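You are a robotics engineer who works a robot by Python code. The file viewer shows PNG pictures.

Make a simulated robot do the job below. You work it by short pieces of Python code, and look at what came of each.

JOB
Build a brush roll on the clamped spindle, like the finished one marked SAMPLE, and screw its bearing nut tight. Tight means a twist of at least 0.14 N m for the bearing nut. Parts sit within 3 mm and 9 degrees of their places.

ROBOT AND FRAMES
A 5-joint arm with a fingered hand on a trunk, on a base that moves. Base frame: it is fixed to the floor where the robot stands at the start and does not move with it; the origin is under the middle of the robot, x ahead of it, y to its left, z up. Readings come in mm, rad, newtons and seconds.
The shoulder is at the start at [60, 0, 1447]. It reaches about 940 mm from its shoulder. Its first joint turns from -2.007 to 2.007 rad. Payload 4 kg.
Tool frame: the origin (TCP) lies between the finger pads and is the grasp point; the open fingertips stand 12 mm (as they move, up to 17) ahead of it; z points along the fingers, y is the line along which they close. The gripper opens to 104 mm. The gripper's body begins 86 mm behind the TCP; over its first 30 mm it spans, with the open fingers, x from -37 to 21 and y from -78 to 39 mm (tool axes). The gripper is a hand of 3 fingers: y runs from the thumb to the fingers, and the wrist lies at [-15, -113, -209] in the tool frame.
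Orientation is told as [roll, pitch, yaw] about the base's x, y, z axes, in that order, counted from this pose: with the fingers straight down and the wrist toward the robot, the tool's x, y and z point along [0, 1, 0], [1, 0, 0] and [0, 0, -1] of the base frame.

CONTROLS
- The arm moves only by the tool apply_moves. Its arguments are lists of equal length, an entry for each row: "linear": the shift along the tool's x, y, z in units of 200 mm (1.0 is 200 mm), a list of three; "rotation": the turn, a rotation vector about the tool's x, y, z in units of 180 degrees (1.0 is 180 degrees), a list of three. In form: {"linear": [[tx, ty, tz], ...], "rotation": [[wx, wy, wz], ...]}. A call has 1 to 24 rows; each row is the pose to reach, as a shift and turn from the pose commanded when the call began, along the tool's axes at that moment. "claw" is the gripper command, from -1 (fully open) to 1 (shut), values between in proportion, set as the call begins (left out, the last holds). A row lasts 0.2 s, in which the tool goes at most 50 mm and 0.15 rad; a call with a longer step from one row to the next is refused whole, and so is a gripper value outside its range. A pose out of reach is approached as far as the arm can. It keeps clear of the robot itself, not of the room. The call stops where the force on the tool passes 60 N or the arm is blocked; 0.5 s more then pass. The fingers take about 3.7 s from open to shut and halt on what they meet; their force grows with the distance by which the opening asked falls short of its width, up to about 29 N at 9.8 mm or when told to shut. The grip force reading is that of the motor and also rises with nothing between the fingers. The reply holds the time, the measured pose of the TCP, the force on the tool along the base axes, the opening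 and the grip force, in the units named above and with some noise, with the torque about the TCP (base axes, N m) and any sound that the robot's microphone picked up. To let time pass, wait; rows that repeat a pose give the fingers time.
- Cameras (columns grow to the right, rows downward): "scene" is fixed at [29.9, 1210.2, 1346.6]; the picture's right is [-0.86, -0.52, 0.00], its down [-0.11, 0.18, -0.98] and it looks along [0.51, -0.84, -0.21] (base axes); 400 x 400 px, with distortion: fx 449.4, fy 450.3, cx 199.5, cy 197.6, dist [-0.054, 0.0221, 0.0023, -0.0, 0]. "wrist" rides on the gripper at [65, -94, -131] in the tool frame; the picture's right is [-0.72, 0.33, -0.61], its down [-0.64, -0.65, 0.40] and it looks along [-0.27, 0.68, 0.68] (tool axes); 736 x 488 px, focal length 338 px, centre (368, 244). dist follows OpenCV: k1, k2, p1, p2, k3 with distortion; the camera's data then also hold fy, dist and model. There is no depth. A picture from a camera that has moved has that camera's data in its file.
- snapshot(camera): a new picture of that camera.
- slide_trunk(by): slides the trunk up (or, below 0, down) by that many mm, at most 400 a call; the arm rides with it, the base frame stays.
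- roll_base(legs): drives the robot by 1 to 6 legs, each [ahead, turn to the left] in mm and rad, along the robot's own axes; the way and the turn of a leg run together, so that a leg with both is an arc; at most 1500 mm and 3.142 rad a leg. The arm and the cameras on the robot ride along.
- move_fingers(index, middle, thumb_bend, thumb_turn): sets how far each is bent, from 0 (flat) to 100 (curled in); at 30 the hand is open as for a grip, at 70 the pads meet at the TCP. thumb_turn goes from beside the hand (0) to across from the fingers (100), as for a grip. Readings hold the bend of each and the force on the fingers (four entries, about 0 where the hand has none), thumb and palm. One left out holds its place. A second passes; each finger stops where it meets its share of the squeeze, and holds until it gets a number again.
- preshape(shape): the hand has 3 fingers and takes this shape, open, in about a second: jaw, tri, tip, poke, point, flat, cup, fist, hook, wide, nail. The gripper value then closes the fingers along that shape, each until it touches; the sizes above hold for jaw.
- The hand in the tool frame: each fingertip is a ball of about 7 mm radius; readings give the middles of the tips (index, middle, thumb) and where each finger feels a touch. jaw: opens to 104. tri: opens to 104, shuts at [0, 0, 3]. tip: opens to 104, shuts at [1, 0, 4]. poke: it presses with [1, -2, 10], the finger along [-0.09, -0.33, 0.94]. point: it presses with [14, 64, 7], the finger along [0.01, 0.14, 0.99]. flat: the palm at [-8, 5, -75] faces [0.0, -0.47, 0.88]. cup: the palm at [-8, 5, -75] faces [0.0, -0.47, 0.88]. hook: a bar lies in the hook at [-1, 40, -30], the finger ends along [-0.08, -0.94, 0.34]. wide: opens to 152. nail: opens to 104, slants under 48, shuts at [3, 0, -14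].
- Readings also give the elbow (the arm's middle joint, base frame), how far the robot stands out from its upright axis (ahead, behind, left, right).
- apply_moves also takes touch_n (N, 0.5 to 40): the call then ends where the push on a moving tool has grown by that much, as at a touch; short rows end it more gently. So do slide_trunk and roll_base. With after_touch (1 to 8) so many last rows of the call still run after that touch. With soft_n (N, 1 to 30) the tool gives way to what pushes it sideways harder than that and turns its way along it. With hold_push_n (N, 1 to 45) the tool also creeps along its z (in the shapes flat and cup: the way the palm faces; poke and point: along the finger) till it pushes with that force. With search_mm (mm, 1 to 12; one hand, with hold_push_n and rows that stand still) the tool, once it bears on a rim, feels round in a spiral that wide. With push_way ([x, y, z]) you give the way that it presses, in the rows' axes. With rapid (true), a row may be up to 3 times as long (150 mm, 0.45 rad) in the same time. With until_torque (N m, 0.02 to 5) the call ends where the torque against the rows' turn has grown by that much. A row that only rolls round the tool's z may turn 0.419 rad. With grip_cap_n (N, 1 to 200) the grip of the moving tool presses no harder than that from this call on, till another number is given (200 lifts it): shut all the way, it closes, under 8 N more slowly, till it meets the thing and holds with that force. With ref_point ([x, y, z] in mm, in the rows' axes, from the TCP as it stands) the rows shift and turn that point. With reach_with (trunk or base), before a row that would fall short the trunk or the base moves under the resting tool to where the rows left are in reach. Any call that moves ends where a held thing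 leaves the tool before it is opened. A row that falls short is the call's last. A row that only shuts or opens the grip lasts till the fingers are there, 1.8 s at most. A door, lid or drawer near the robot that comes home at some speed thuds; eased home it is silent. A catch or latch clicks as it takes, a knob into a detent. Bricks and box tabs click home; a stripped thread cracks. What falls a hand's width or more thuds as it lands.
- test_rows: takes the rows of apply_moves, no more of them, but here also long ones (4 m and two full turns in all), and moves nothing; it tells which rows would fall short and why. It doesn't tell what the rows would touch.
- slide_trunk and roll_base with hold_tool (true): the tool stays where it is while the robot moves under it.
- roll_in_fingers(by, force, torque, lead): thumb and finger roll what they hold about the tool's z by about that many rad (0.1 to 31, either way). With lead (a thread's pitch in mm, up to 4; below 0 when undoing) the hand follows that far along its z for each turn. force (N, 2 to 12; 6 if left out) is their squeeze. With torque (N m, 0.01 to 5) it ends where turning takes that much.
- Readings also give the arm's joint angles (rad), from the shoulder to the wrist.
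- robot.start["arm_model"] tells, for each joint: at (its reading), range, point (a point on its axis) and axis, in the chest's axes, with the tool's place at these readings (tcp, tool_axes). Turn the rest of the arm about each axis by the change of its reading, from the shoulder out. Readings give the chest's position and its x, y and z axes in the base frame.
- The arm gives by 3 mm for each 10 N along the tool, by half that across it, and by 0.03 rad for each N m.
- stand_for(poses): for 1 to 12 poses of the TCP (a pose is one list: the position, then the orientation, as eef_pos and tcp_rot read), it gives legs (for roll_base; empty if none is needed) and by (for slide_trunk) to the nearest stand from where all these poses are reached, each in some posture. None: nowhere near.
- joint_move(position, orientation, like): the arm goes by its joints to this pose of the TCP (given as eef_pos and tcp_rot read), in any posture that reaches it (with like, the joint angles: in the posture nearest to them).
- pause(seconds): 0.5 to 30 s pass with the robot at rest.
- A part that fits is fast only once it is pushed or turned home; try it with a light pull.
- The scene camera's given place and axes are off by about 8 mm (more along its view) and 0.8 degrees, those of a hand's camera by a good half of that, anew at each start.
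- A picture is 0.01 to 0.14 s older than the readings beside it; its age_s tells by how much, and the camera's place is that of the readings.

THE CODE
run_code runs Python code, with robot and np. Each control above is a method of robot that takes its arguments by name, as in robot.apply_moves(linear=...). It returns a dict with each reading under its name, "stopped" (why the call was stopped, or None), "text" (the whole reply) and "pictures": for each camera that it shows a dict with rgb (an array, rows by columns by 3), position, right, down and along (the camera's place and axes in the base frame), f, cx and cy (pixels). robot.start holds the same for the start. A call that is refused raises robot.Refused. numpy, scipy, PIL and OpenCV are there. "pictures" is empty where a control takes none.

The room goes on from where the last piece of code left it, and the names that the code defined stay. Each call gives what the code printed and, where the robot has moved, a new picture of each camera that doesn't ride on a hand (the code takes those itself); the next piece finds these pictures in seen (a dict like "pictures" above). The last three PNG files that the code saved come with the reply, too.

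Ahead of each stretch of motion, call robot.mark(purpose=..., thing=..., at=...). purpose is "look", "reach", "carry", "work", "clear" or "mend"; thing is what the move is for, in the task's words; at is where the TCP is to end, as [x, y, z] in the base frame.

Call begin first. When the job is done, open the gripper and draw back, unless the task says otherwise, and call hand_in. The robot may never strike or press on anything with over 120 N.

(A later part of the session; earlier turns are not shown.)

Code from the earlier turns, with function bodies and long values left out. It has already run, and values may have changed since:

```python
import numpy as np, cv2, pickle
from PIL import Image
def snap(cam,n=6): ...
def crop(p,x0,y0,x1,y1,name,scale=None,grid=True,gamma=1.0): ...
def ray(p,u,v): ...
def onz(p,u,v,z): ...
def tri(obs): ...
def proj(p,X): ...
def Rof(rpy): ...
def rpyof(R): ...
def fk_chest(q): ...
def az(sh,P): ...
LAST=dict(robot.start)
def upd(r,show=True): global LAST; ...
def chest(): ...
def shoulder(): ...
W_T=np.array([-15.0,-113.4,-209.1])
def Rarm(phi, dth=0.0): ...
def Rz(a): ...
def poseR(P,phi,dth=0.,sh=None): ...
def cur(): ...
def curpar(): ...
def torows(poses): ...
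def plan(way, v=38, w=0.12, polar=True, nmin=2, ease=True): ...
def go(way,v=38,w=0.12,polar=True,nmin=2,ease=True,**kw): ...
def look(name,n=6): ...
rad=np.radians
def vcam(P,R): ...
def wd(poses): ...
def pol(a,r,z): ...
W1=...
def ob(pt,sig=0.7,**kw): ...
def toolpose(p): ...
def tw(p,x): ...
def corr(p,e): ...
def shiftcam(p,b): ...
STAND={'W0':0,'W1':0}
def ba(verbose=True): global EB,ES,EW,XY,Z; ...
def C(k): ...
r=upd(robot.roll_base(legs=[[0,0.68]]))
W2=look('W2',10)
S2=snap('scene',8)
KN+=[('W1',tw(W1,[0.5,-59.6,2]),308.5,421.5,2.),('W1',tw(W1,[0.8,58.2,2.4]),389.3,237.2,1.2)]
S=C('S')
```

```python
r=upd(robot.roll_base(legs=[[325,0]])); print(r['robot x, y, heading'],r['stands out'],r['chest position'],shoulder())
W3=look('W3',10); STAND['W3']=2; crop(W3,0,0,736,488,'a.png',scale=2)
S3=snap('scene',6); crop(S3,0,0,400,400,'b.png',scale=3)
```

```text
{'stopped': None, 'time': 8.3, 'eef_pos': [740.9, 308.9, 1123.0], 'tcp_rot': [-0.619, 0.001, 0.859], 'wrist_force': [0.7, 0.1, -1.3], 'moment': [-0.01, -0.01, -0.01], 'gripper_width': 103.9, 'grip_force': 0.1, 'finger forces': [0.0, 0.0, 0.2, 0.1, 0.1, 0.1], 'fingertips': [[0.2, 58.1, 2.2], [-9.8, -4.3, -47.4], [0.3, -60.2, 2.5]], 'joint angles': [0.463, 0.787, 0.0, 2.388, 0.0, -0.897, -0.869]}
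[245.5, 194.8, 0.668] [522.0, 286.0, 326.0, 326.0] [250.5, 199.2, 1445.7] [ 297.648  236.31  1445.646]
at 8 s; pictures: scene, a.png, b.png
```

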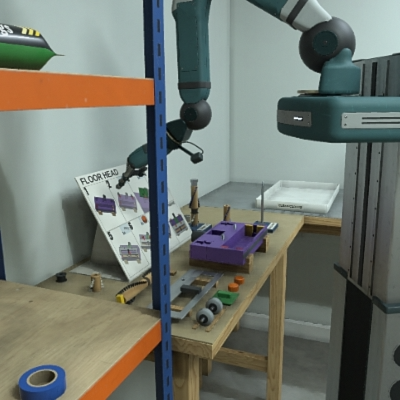

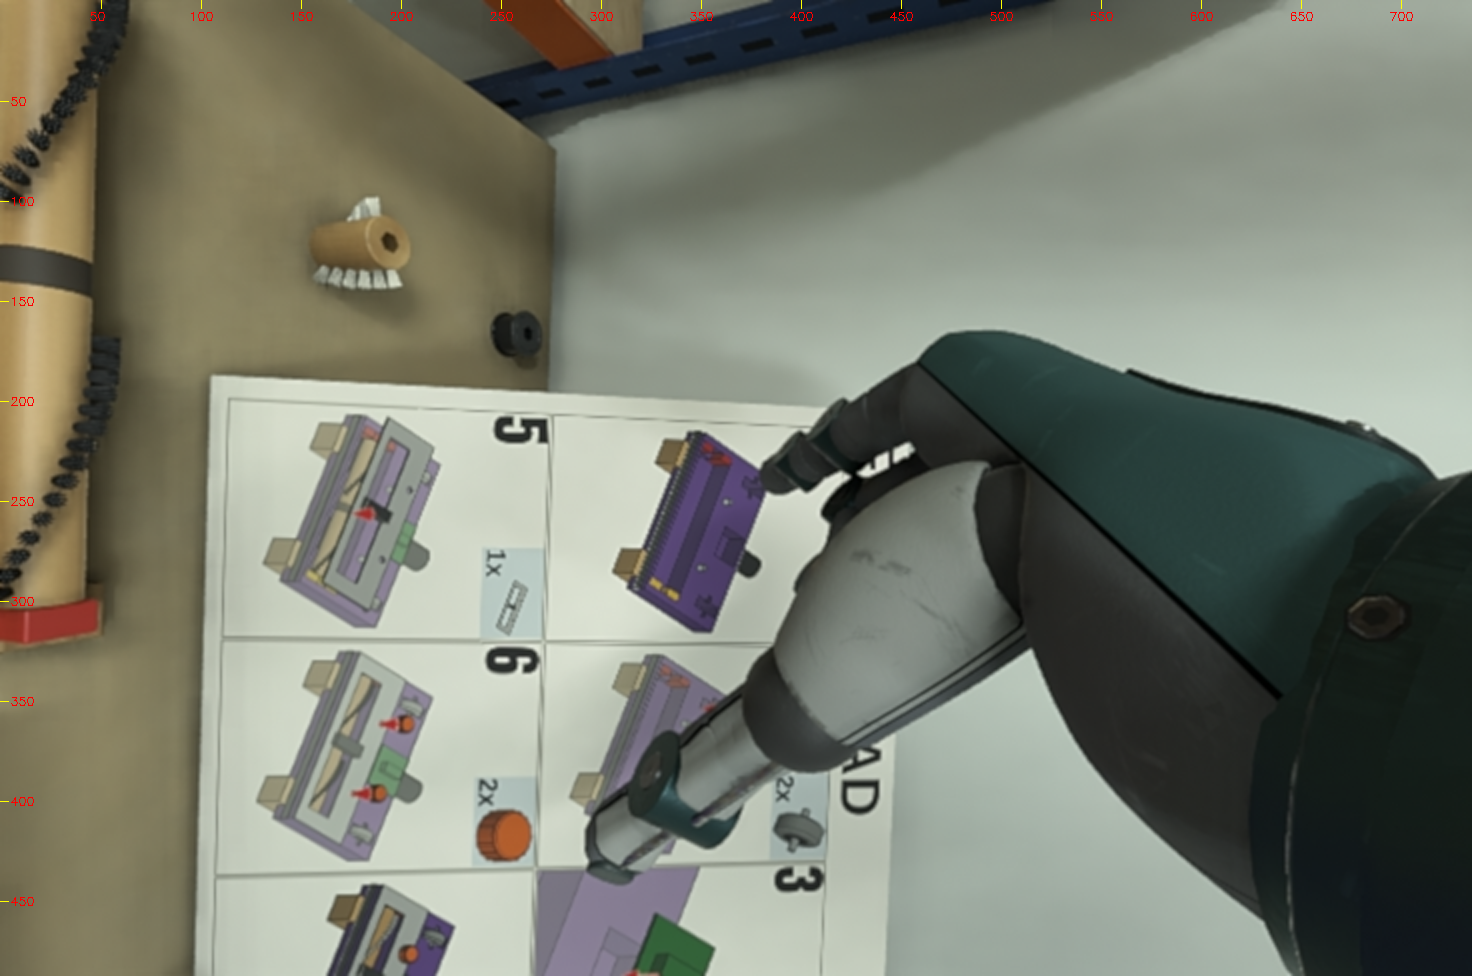

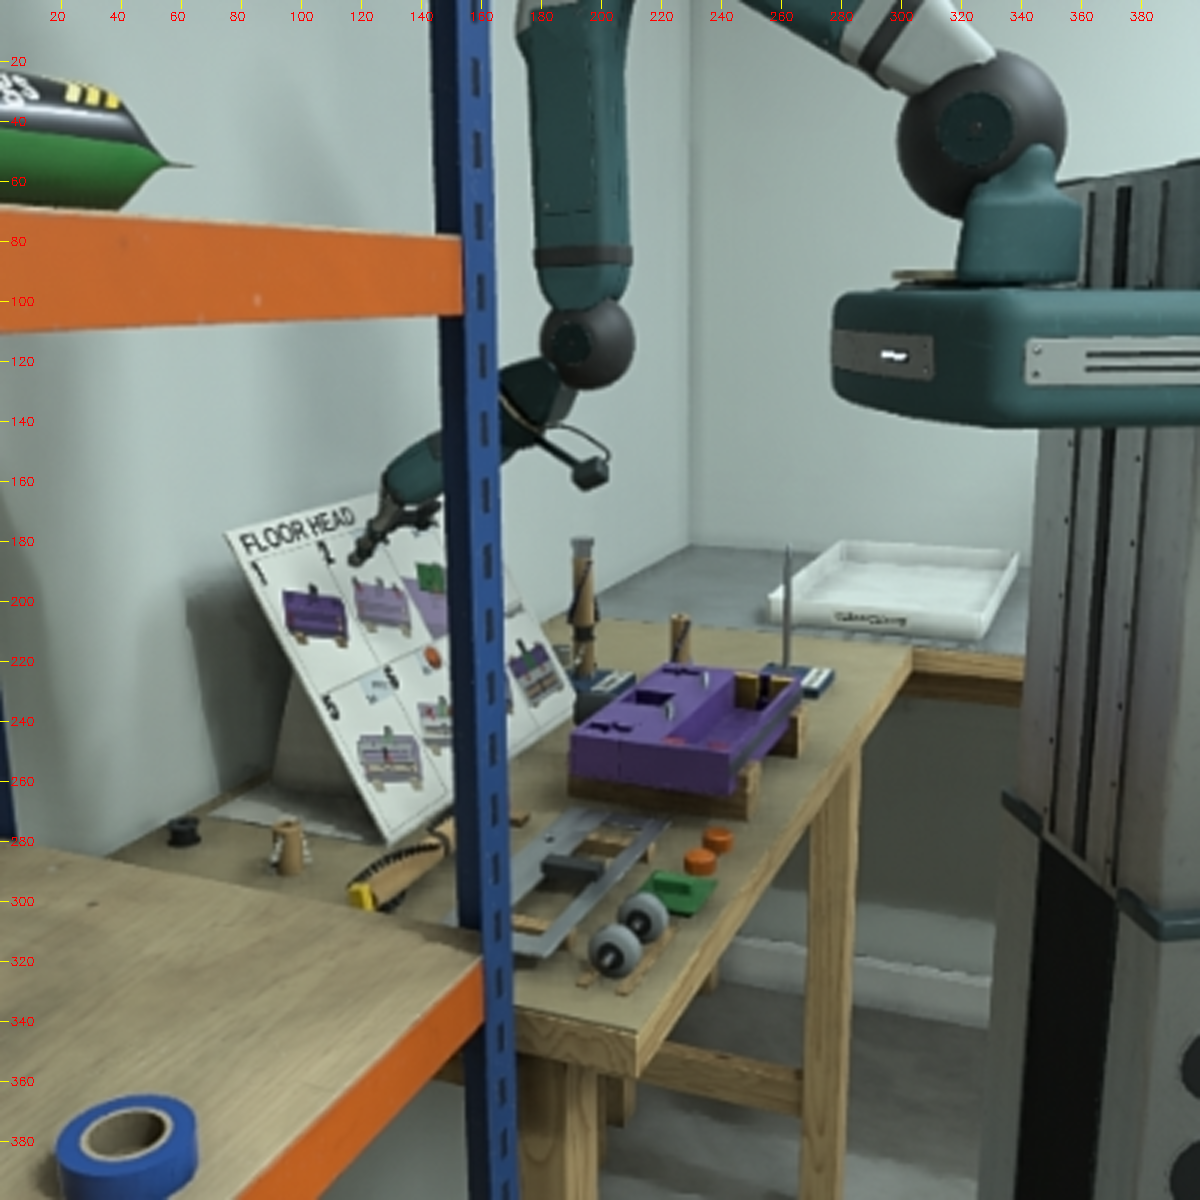

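```python
W3=look('W3',24)
crop(W3,148,92,218,150,'a.png'); crop(W3,238,148,280,186,'b.png',gamma=0.5); crop(W1,245,192,372,222,'c.png',gamma=0.7)
```

```text
at 8 s; pictures: a.png, b.png, c.png
```

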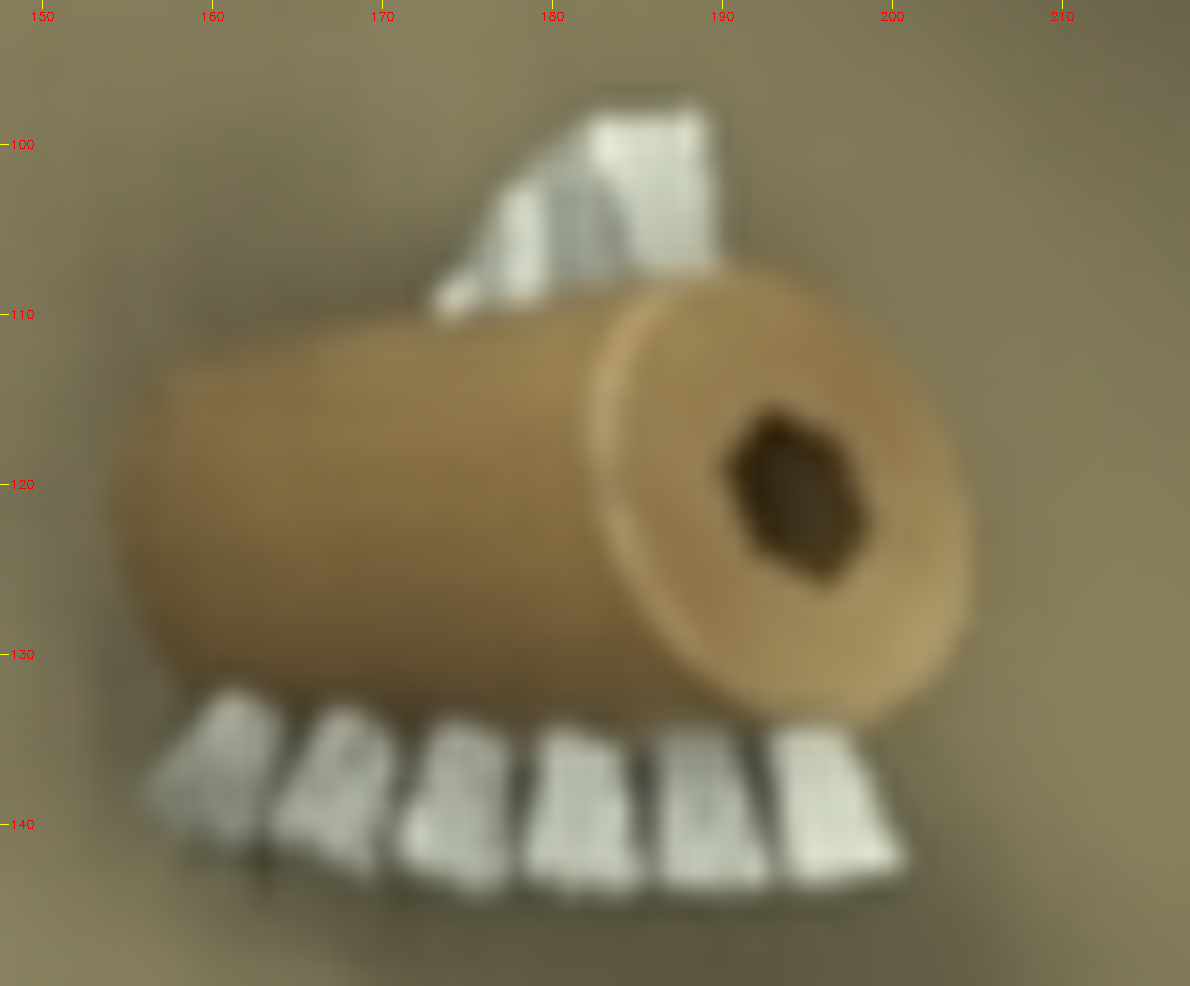

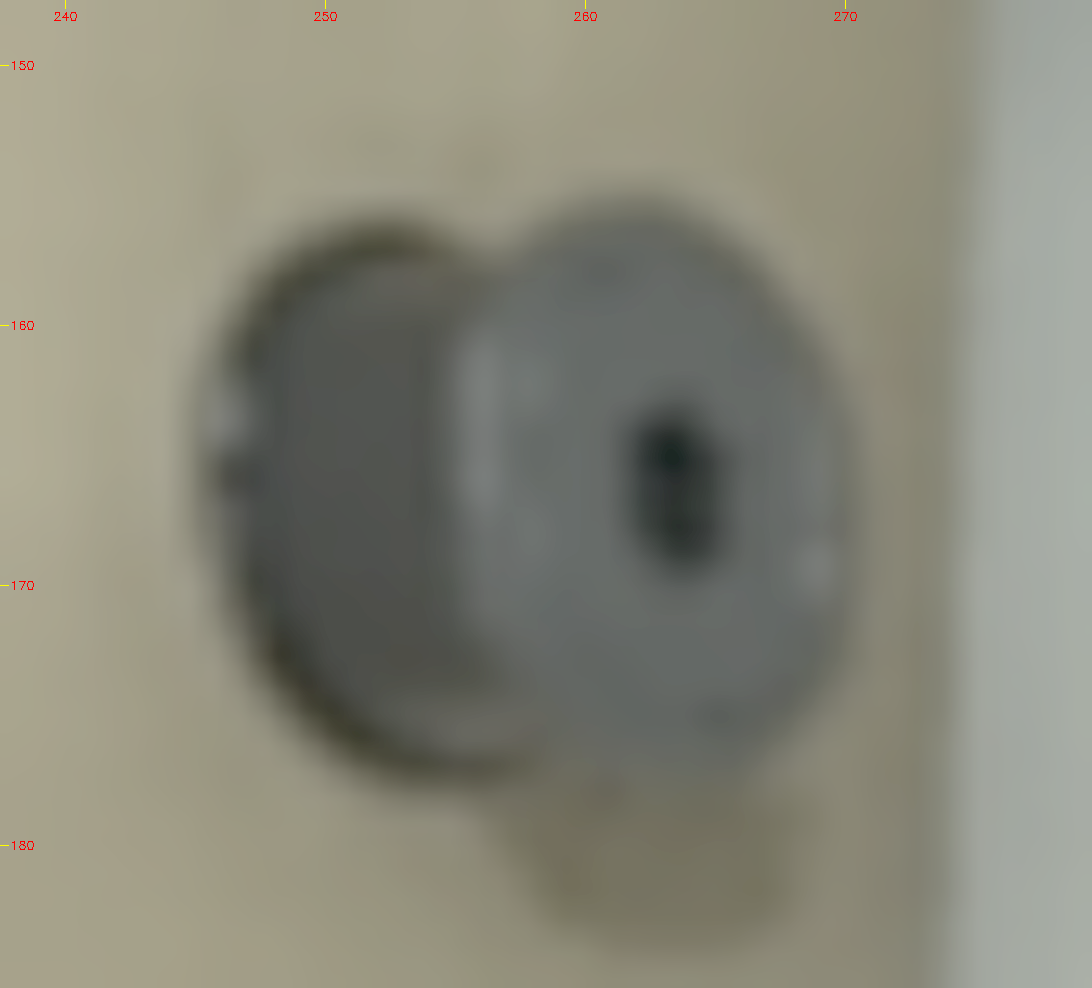

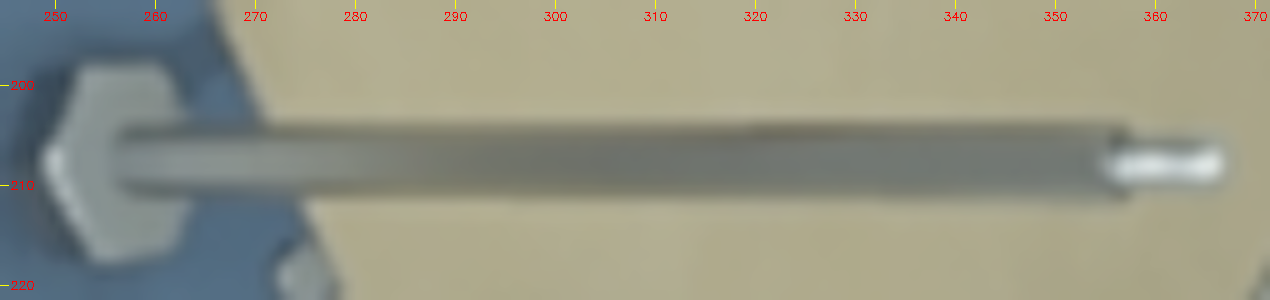

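```python
ob('short/shorttop',W3=(194.4,120.8),sig=0.4); ob('pul/pultop',W3=(263.5,166.3),sig=0.4); ob('pul/table',W3=(252.3,167),sig=0.8);ob('short/table',W3=(164,123.5),sig=1.2)
ob('sg1/sgb',W3=(105.5,187.3)); ob('tbl/table',W3=(277.7,75.3))
KN+=[]
ba()
def rect(p,c,z,half=25,sc=16,gamma=1.0):
    # top view: picture right = +x, up = +y
    n=int(2*half*sc); xs=c[0]+(np.arange(n)-n/2+.5)/sc; ys=c[1]-(np.arange(n)-n/2+.5)/sc
    X,Y=np.meshgrid(xs,ys); uv=proj(p,np.c_[X.ravel(),Y.ravel(),np.full(n*n,z)]).astype(np.float32)
    im=cv2.remap(p['f32'],uv[:,0].reshape(n,n),uv[:,1].reshape(n,n),cv2.INTER_CUBIC)
    return (255*(np.clip(im,0,255)/255)**gamma).astype(np.uint8)
def hexang(p,c,z,rmax=7.5,ax=None):
    # contour of the dark bore -> centre, mean radius, direction of a vertex (mod 60), strength
    c=np.array(c,float); th=np.radians(np.arange(0,360,3)); rr=np.linspace(1,rmax,120); g=p['f32'].mean(2).astype(np.float32)
    for it in range(4):
        X=c[0]+np.outer(np.cos(th),rr);Y=c[1]+np.outer(np.sin(th),rr); uv=proj(p,np.c_[X.ravel(),Y.ravel(),np.full(X.size,z)]).astype(np.float32)
        from scipy.ndimage import map_coordinates
        I=map_coordinates(g,[uv[:,1],uv[:,0]],order=3).reshape(X.shape)
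        lo=np.median(I[:,:25]); hi=I[:,-10:].mean(1); R=[]
        for k in range(len(th)):
            t=(lo+hi[k])/2; j=np.argmax(I[k]>t); R.append(np.interp(t,I[k,j-1:j+1],rr[j-1:j+1]) if j>0 else np.nan)
        R=np.array(R); R[np.isnan(R)]=np.nanmean(R); c=c+[2*np.mean(R*np.cos(th)),2*np.mean(R*np.sin(th))]
    h=2*np.mean(R*np.exp(6j*th)); return c,R.mean(),np.degrees(np.angle(h))/6%60,abs(h),abs(2*np.mean(R*np.exp(2j*th)))
print(hexang(C('W3'),XY['short'],Z['shorttop'])); print(hexang(C('W3'),XY['pul'],Z['pultop'])); print(hexang(C('W1'),XY['long'],Z['longtop']))
Image.fromarray(np.hstack([rect(C('W3'),XY['short'],Z['shorttop'],25,12),rect(C('W3'),XY['pul'],Z['pultop'],25,12,0.5)])).save('a.png')
Image.fromarray(np.hstack([rect(C('W1'),XY['long'],Z['longtop'],25,12),rect(C('W1'),XY['sp'],Z['collar'],25,12)])).save('b.png')
def unwrap(p,c,z0,z1,r,sc=5):
    a0=np.degrees(np.arctan2(*(p['position'][:2]-c)[::-1])); th=np.radians(np.arange(0,360,0.4)); zz=np.arange(z1,z0,-1/sc)
    T,ZZ=np.meshgrid(th,zz); uv=proj(p,np.c_[c[0]+r*np.cos(T.ravel()),c[1]+r*np.sin(T.ravel()),ZZ.ravel()]).astype(np.float32)
    im=cv2.remap(p['rgb'],uv[:,0].reshape(T.shape),uv[:,1].reshape(T.shape),cv2.INTER_CUBIC); im[:,np.cos(th-rad(a0))<0]=0
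    for a in range(0,360,20): cv2.putText(im,str(a),(int(a/0.4)-10,10),0,0.35,(255,0,0),1); cv2.line(im,(int(a/.4),12),(int(a/.4),18),(255,255,0))
    return im
```

```text
EW [ 0.205 -0.283 -7.671 -3.309 -1.107 -0.33 ] +- [0.78  0.885 1.294 2.346 2.62  1.21 ]
ES [ 3.616  5.83   3.185 -4.805  6.003 10.918]
EB [[0.3293685841443909, -3.319383870882233, 1.1105554332712602], [-3.302390456520075, -2.4140505118652804, 0.7857509781633865]] cost 23.31374639003291
  off ('W0', 'nut/nuttop') [2.254 1.885]
{'hd1': ([505.3, 193.7], 1.4), 'hd2': ([652.7, 214.9], 2.1), 'hd3': ([692.6, -40.0], 2.1), 'hd4': ([543.2, -62.5], 1.6), 'long': ([754.0, -194.5], 2.8), 'nut': ([925.4, -195.6], 3.4), 'or1': ([493.3, 236.6], 1.3), 'or2': ([486.5, 283.5], 1.3), 'pl1': ([580.9, -203.9], 1.5), 'pl2': ([593.6, -290.8], 1.7), 'pl3': ([663.3, -192.1], 2.2), 'pl4': ([676.9, -278.6], 2.4), 'pul': ([899.9, 454.7], 2.5), 'sam': ([837.7, -109.4], 2.4), 'sg1': ([737.1, 377.4], 2.0), 'sg2': ([798.4, -39.1], 2.7), 'sg3': ([883.3, 397.7], 3.5), 'sg4': ([936.3, -14.1], 21.8), 'short': ([778.3, 452.6], 2.0), 'sl0': ([784.8, -73.1], 2.6), 'sl2': ([796.3, -160.5], 2.3), 'sl3': ([865.5, -61.2], 3.0), 'sl4': ([879.6, -148.0], 3.6), 'sp': ([634.4, -239.7], 2.1), 'st1': ([596.1, 132.0], 1.9), 'st2': ([611.6, 24.4], 2.0), 'tb': ([1068.1, -428.4], 7.6), 'tbl': ([922.2, 597.1], 2.7), 'tc': ([561.2, -494.9], 4.1)}
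{'collar': (901.1, 2.1), 'hd': (947.6, 1.4), 'longtop': (958.4, 2.0), 'nuttop': (898.2, 2.3), 'or': (891.0, 1.5), 'plate': (890.5, 1.7), 'pultop': (896.8, 1.9), 'samnutb': (1039.8, 1.6), 'sampb': (941.8, 2.2), 'sampt': (959.4, 2.1), 'samtop': (1060.6, 1.3), 'sgb': (881.5, 1.8), 'sgt': (1143.6, 1.7), 'shorttop': (919.3, 1.7), 'shoulder': (1037.1, 1.6), 'stud': (963.0, 1.4), 'table': (878.9, 1.7), 'tip': (1049.1, 1.5)}
(array([778.445, 452.772]), np.float64(4.22111156869611), np.float64(5.233514176837054), np.float64(0.1718101912122694), np.float64(0.046603960606151164))
(array([900.097, 454.626]), np.float64(3.861192188259411), np.float64(40.132416478691525), np.float64(0.10029255813116379), np.float64(0.18468363121456835))
(array([ 755.111, -194.852]), np.float64(4.074614012268197), np.float64(11.027338031038326), np.float64(0.057698813353583664), np.float64(0.05556579996026784))
at 8 s; pictures: a.png, b.png
```

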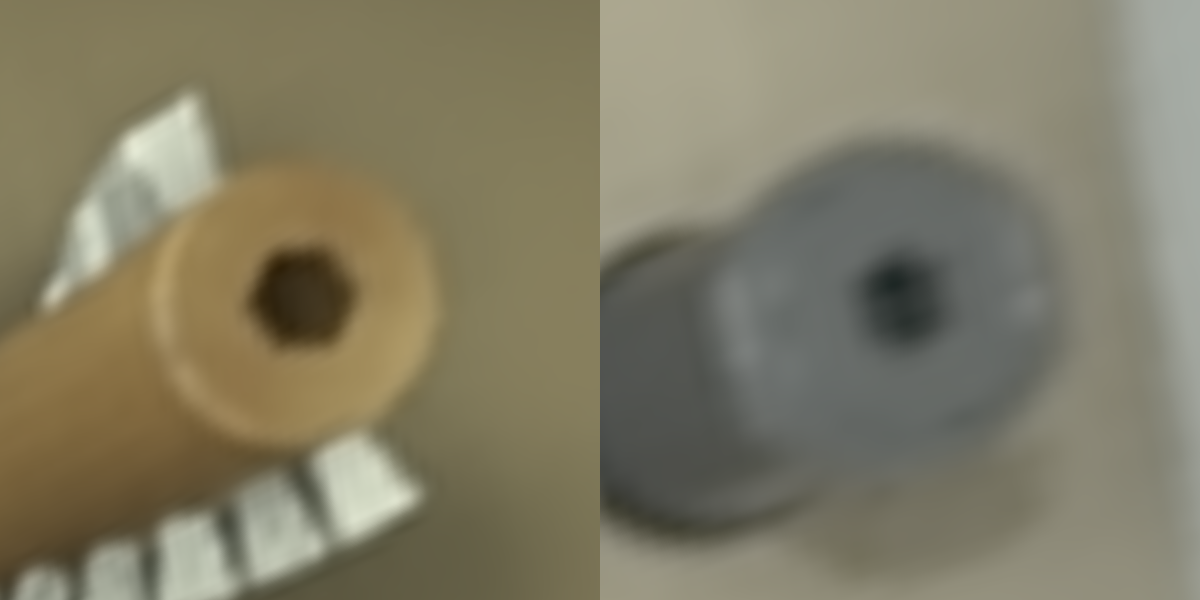

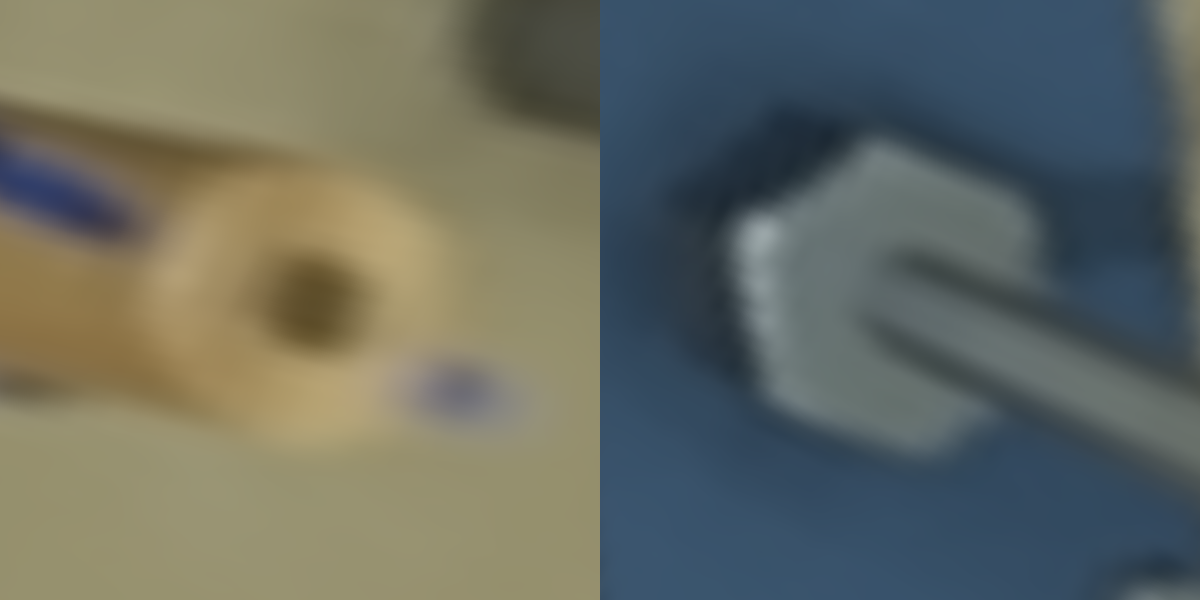

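```python
g=W1['f32']
for u in (262,275,300,330,345,352,361):
    print(u,np.round(g[200:216,u-1:u+2].mean((1,2))))
c1=C('W1')
for z in (905,950,1000,1030,1043): X=np.array([*XY['sp'],z]); print(z,proj(c1,X),(X-c1['position'])@c1['along']/337.6)
def overlay(p,box,pts,scale):
    x0,y0,x1,y1=box; im=np.ascontiguousarray(cv2.resize(p['rgb'][y0:y1,x0:x1],None,fx=scale,fy=scale,interpolation=cv2.INTER_CUBIC))
    for L,col in pts:
        uv=(proj(p,np.array(L))-[x0,y0]+0.5)*scale
        cv2.polylines(im,[np.round(uv*8).astype(np.int32)],False,col,1,cv2.LINE_AA,3)
    return im
Image.fromarray(np.vstack([unwrap(C(k),XY['sam'],955,1045,12.5,3) for k in ('S','W0','W1','W2')])).save('a.png')
Image.fromarray(np.vstack([unwrap(C(k),XY['long']+[0.5,0],874,964,12.5,3) for k in ('S','W1')]+[unwrap(C(k),XY['short'],874,924,12.5,3) for k in ('S','W3')]+[unwrap(C(k),XY['sam'],896,946,12.5,3) for k in ('S','W1')])).save('b.png')
```

```text
262 [ 78.  82.  87.  93.  76.  70.  93. 107. 110. 105.  81.  76. 101. 102.  98.  95.]
275 [137. 138. 140. 135. 101.  82.  96. 103. 104. 101.  86.  86. 105. 100.  87.  77.]
300 [139. 139. 142. 137. 107.  86.  80.  78.  77.  79.  83.  98. 130. 140. 139. 137.]
330 [137. 137. 140. 135.  96.  79.  84.  84.  83.  84.  87. 100. 127. 136. 134. 133.]
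345 [133. 134. 137. 132.  97.  83.  85.  84.  84.  84.  90. 103. 124. 135. 134. 133.]
352 [133. 132. 135. 130. 101.  88.  86.  84.  83.  84.  91. 101. 117. 131. 132. 131.]
361 [129. 129. 129. 129. 129. 117. 103. 148. 194. 165. 125. 127. 129. 129. 128. 128.]
905 [259.88  207.691] 1.240898689490761
950 [289.803 207.755] 1.1880648698245617
1000 [326.334 207.833] 1.129360625751007
1030 [350.134 207.883] 1.094138079306874
1043 [360.93  207.906] 1.0788749758477498
at 8 s; pictures: a.png, b.png
```

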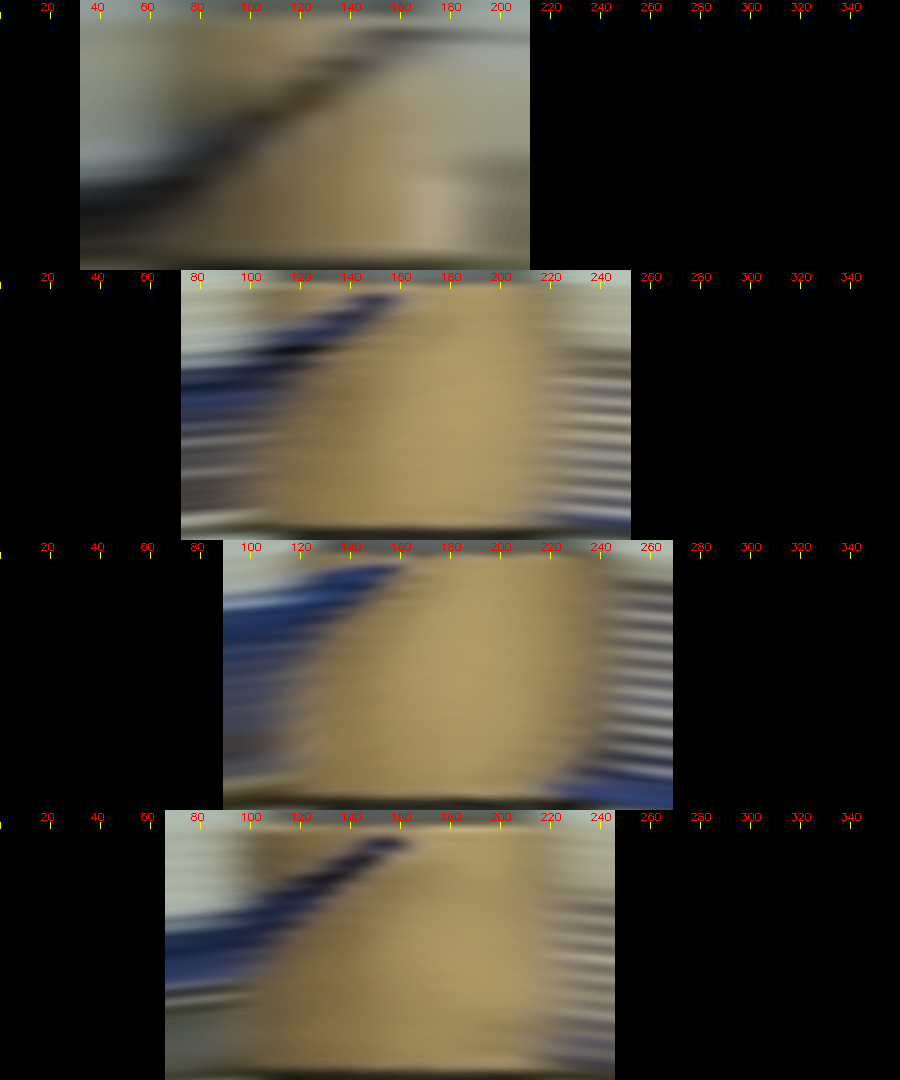

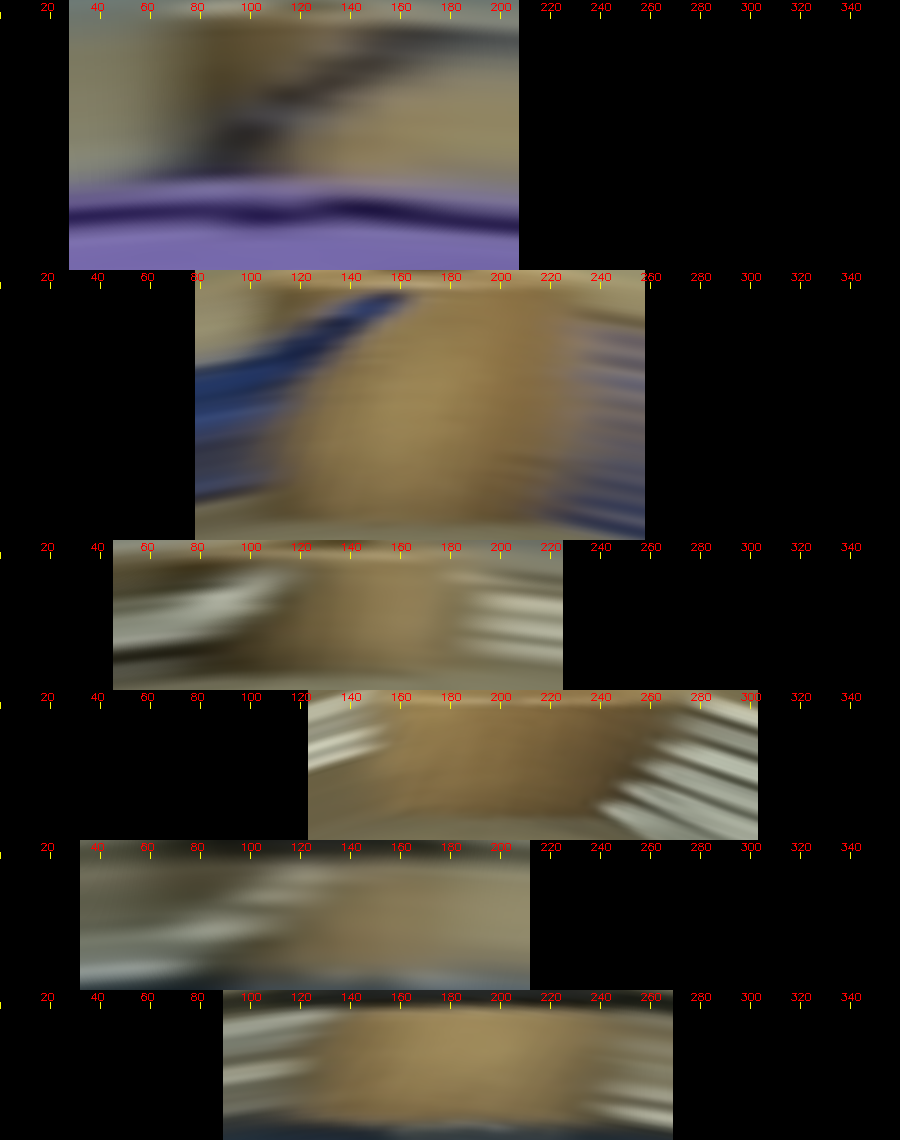

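```python
CURST=2
def tor(X):
    b=EB[CURST]; c=np.array(LAST['chest position'],float); c[2]=0
    return c+Rz(-b[2]/1000)@(np.array(X,float)-c-[b[0],b[1],0])
def claw(w): return float(np.clip(1-w/52,-1,1))
def CR(p): return corr(p,EW)   # camera in the frame of the present readings
T=tor([*XY['short'],Z['shorttop']]); print(T)
robot.mark(purpose='reach',thing='short brush sleeve',at=[T[0],T[1],914])
way=[([762,415,1075],rad(20),0),([T[0],T[1],962],0,0)]
print(robot.test_rows(**torows(plan(way)))['text'])
go(way,claw=claw(46))
W4=look('W4',16); STAND['W4']=2; crop(W4,0,0,736,488,'a.png',scale=2)
print(proj(C('W4'),[*XY['short'],Z['shorttop']]),proj(C('W4'),[*XY['pul'],Z['pultop']]))
Image.fromarray(np.hstack([rect(C('W4'),XY['short'],Z['shorttop'],25,12),rect(C('W4'),XY['pul'],Z['pultop'],25,12,0.5)])).save('b.png')
```

```text
[781.782 454.621 919.27 ]
every row is in reach
fingertips at the last pose, as now bent (base frame): [[834.0, 476.0, 962.0], [781.0, 444.0, 1011.0], [726.0, 431.0, 962.0]]
{'stopped': None, 'time': 10.4, 'eef_pos': [782.8, 456.1, 963.3], 'tcp_rot': [0.005, 0.002, 0.397], 'wrist_force': [0.1, -0.4, 0.3], 'moment': [-0.02, 0.01, 0.0], 'gripper_width': 44.7, 'grip_force': 0.0, 'finger forces': [0.0, 0.0, 0.1, 0.0, 0.1, 0.0], 'fingertips': [[-0.2, 30.2, 4.2], [-9.8, -4.3, -47.4], [0.4, -30.2, 2.9]], 'joint angles': [0.267, 1.25, 0.0, 1.752, 0.0, -0.504, 0.005]}
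    ["joints allow a turn about the tool's z of: [0.0, 0.0]"]
[321.615 328.982] [397.574 261.155]
at 10 s; pictures: scene, a.png, b.png
```

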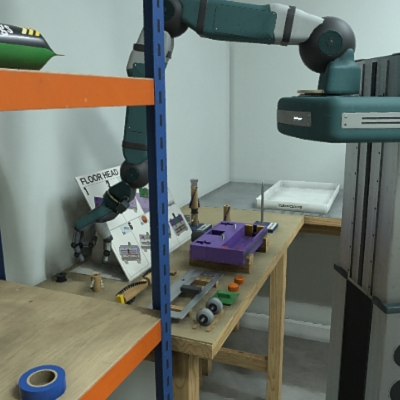

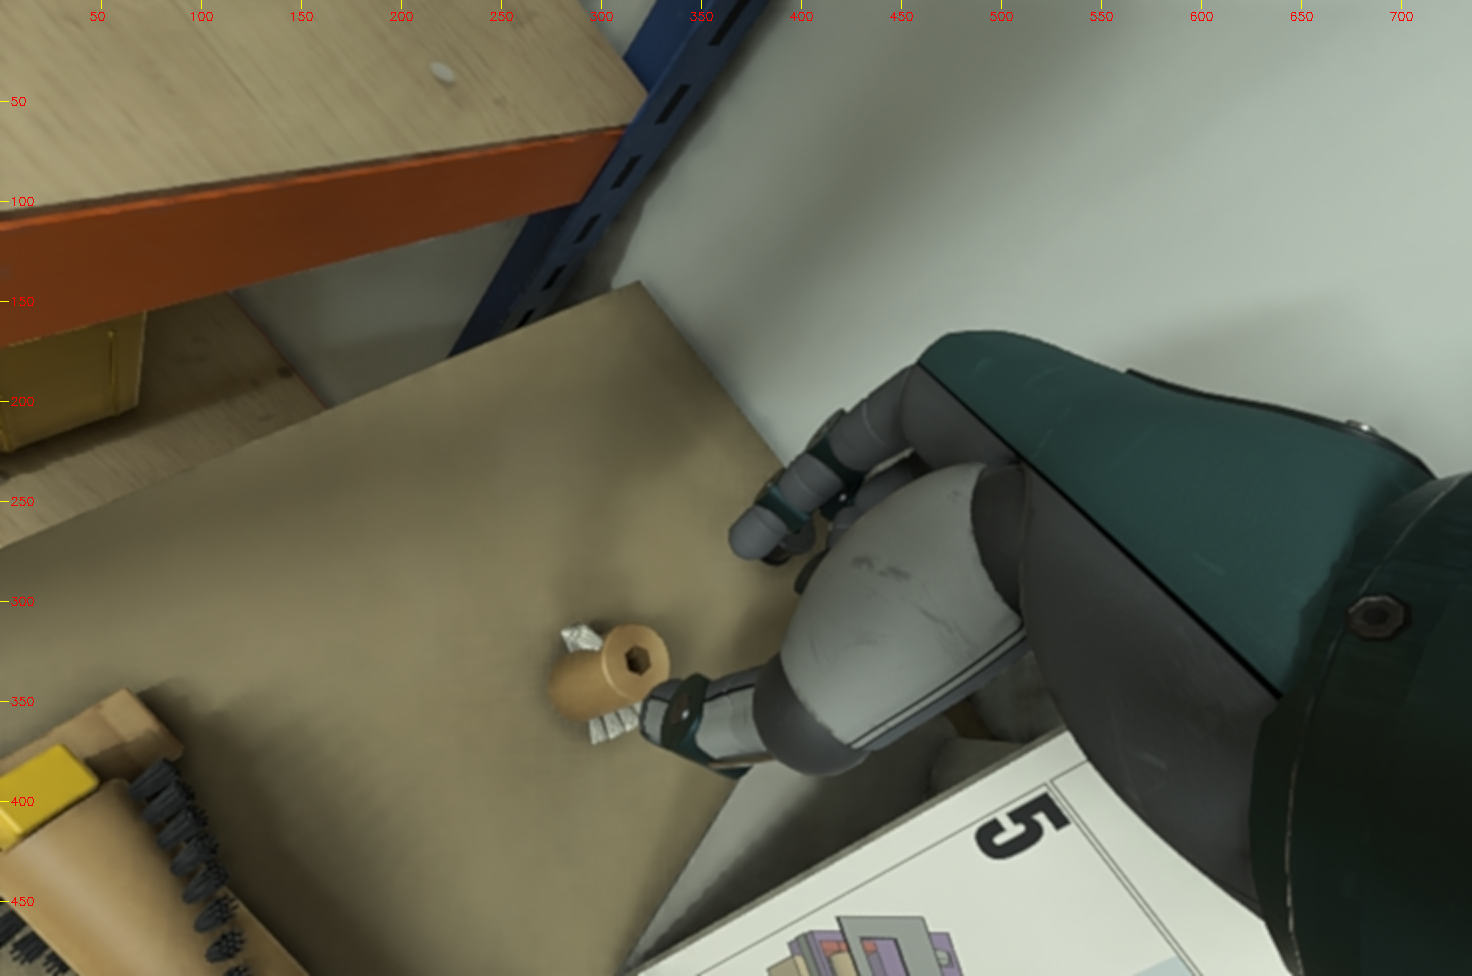

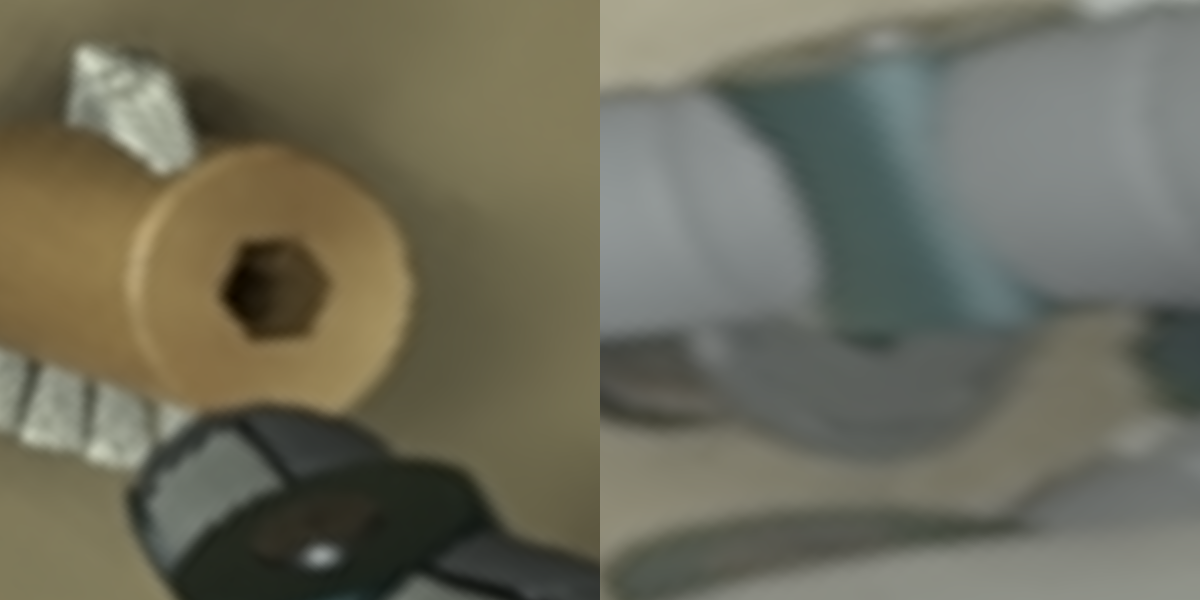

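```python
h=hexang(C('W4'),XY['short']+[-2,1],Z['shorttop']); print(h); uv=proj(C('W4'),[*h[0],Z['shorttop']]); print(uv)
ob('short/shorttop',W4=tuple(uv),sig=0.4); ob('tbl/table',W4=(319.7,140.5))
ba()
print(toolpose(W4),proj(CR(W4),tw(W4,[0,30,4])))
def circ(c,z,r,n=48): 
    t=np.linspace(0,2*np.pi,n+1); return np.c_[c[0]+r*np.cos(t),c[1]+r*np.sin(t),np.full(n+1,z)]
def ball(p,X,r):
    d=X-p['position'];d/=np.linalg.norm(d);a=np.cross(d,[0,0,1]);a/=np.linalg.norm(a);b=np.cross(d,a);t=np.linspace(0,2*np.pi,40);return X+r*(np.outer(np.cos(t),a)+np.outer(np.sin(t),b))
p=CR(W4); T=tor([*XY['short'],Z['shorttop']]); print(T)
Image.fromarray(overlay(p,(265,245,405,385),[(circ(T,T[2],12),(255,0,0)),(circ(T,Z['table'],12),(255,0,0)),(ball(p,tw(W4,[0,30,4]),7),(0,255,0)),(ball(p,tw(W4,[0.4,-30,3]),7),(0,255,0))],7)).save('a.png')
```

```text
(array([776.106, 453.461]), np.float64(4.350151365791464), np.float64(5.806177208764695), np.float64(0.19668537185635565), np.float64(0.06704568575185336))
[318.448 329.757]
EW [ 1.373 -0.842 -8.988 -2.972 -4.749  0.013] +- [0.58  0.786 0.999 2.165 1.951 1.204]
ES [ 2.875  5.221  3.802 -5.3    6.658 10.496]
EB [[1.7830317279131784, -2.2705203586013707, 0.5036958153583789], [-2.66949004858011, -2.2580899782327246, 0.11650429495399497]] cost 26.31817026930177
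  off ('W0', 'nut/nuttop') [2.319 2.111]
{'hd1': ([505.2, 194.9], 1.3), 'hd2': ([652.1, 216.0], 2.0), 'hd3': ([691.3, -38.5], 1.8), 'hd4': ([542.2, -61.0], 1.4), 'long': ([752.7, -192.9], 2.5), 'nut': ([923.3, -193.8], 2.9), 'or1': ([492.8, 237.8], 1.2), 'or2': ([486.1, 284.9], 1.2), 'pl1': ([580.0, -202.5], 1.2), 'pl2': ([592.6, -289.3], 1.3), 'pl3': ([662.2, -190.5], 1.8), 'pl4': ([675.6, -277.0], 2.0), 'pul': ([899.0, 455.0], 2.1), 'sam': ([836.7, -108.0], 2.1), 'sg1': ([736.1, 377.9], 1.8), 'sg2': ([796.7, -37.6], 2.3), 'sg3': ([882.7, 398.1], 3.3), 'sg4': ([932.5, -12.2], 20.7), 'short': ([777.5, 453.3], 1.6), 'sl0': ([783.8, -71.5], 2.2), 'sl2': ([795.0, -159.0], 1.8), 'sl3': ([864.3, -59.5], 2.6), 'sl4': ([877.7, -146.4], 3.1), 'sp': ([633.5, -238.3], 1.9), 'st1': ([595.7, 133.0], 1.7), 'st2': ([611.0, 25.6], 1.8), 'tb': ([1063.6, -425.3], 6.9), 'tbl': ([921.7, 598.1], 2.2), 'tc': ([559.9, -493.2], 3.8)}
{'collar': (901.2, 2.0), 'hd': (948.5, 1.2), 'longtop': (958.6, 1.9), 'nuttop': (898.3, 2.2), 'or': (892.2, 1.3), 'plate': (890.8, 1.5), 'pultop': (896.9, 1.7), 'samnutb': (1040.0, 1.6), 'sampb': (942.0, 2.1), 'sampt': (959.6, 2.0), 'samtop': (1060.7, 1.3), 'sgb': (882.1, 1.7), 'sgt': (1143.3, 1.7), 'shorttop': (919.2, 1.2), 'shoulder': (1037.6, 1.5), 'stud': (963.9, 1.3), 'table': (879.0, 1.5), 'tip': (1049.5, 1.4)}
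(array([782.421, 456.293, 961.952]), array([[-0.384,  0.923, -0.003],
       [ 0.923,  0.384,  0.005],
       [ 0.005, -0.001, -1.   ]])) [374.569 270.402]
[780.192 455.483 919.213]
at 10 s; pictures: a.png
```

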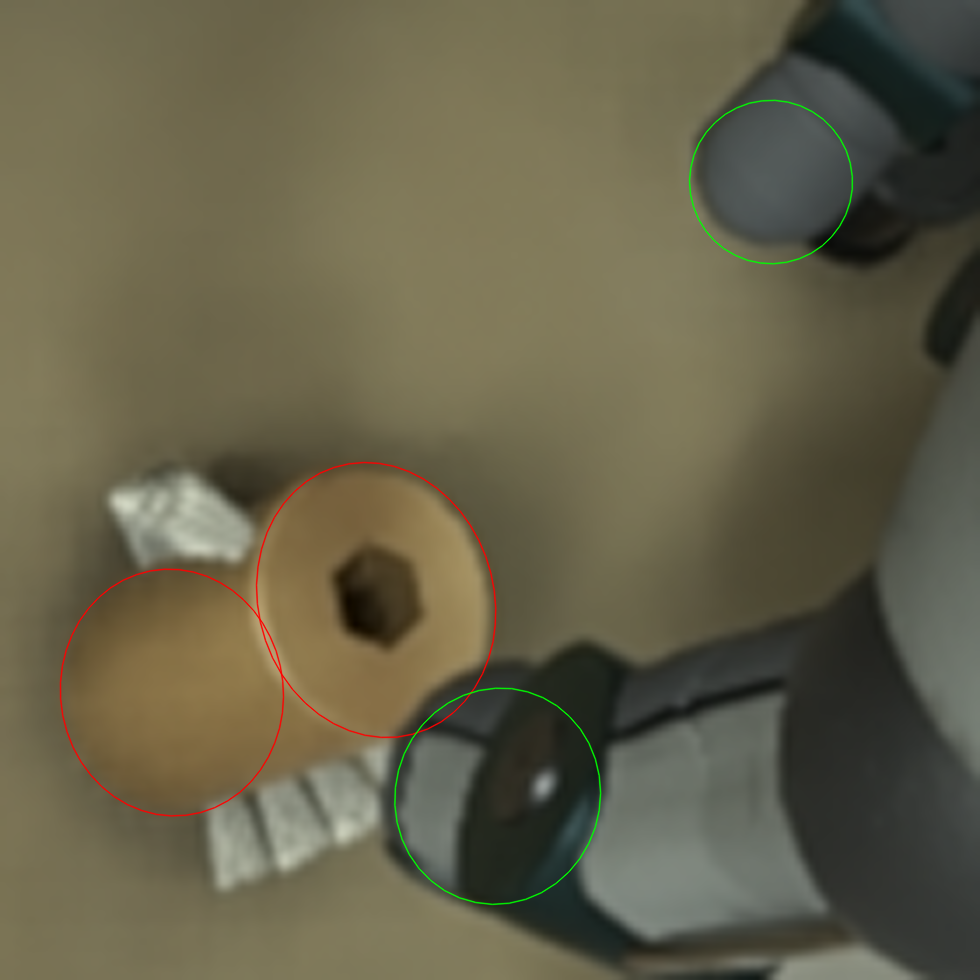

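```python
def cur():
    p=robot.snapshot(camera='wrist')['pictures']['wrist']; return toolpose(p)
def yawof(R): return np.degrees(np.arctan2(R[1,1],R[0,1]))
SP=tor([*XY['sp'],Z['tip']])
dyaw=yawof(poseR(SP,rad(-55)))-yawof(poseR(T,rad(-55))); print('carry turns by',dyaw,'need bore at',8.3-dyaw)
go([([T[0],T[1],914],0,0)],v=25,claw=claw(33))
W5=look('W5',8); STAND['W5']=2; print(cur()[0]); h=hexang(CR(W5),T[:2],T[2]); print(h)
if np.linalg.norm(h[0]-cur()[0][:2])<2.5:
    robot.mark(purpose='work',thing='short brush sleeve',at=[T[0],T[1],914])
    r=upd(robot.roll_in_fingers(by=-0.9,force=3))
    W6=look('W6',8); print(hexang(CR(W6),T[:2],T[2])); crop(W6,290,250,430,380,'b.png')
crop(W5,290,250,430,380,'a.png')
```

```text
carry turns by -78.49236934393099 need bore at 86.79236934393099
{'stopped': None, 'time': 11.2, 'eef_pos': [778.5, 453.0, 914.5], 'tcp_rot': [-0.006, 0.0, 0.407], 'wrist_force': [-0.5, 0.3, 0.5], 'moment': [0.01, 0.01, 0.01], 'gripper_width': 35.4, 'grip_force': 0.7, 'finger forces': [1.4, 0.1, 0.1, 0.1, 1.2, 0.1], 'fingertips': [[0.1, 23.6, 3.9], [-8.6, -3.7, -48.0], [0.0, -23.5, 2.2]], 'joint angles': [0.269, 1.384, 0.0, 1.649, 0.0, -0.538, -0.009]}
    ['touch: [[-0.1, 16.6, 2.5], -, [0.5, -16.3, 3.5]]', "joints allow a turn about the tool's z of: [0.0, 0.0]"]
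[777.975 453.325 913.306]
(array([778.663, 455.682]), np.float64(4.5139841261326845), np.float64(6.367702584720292), np.float64(0.22865115381486678), np.float64(0.10299253896171993))
{'stopped': None, 'time': 18.1, 'eef_pos': [778.6, 453.1, 914.6], 'tcp_rot': [-0.006, 0.0, 0.407], 'wrist_force': [-0.8, -0.4, -0.5], 'moment': [0.0, 0.02, 0.01], 'gripper_width': 42.2, 'grip_force': 0.0, 'finger forces': [0.1, 0.0, 0.0, 0.0, 0.1, 0.1], 'fingertips': [[0.2, 27.7, 3.4], [-10.1, -1.8, -40.8], [1.2, -27.6, 3.3]], 'joint angles': [0.267, 1.384, 0.0, 1.651, 0.0, -0.539, -0.009]}
    ['fingers rolled: -0.89', 'strokes: 3']
(array([780.69 , 451.957]), np.float64(4.4575028477909715), np.float64(20.394606853783383), np.float64(0.22612341489398904), np.float64(0.027644578974916997))
at 18 s; pictures: scene, b.png, a.png
```

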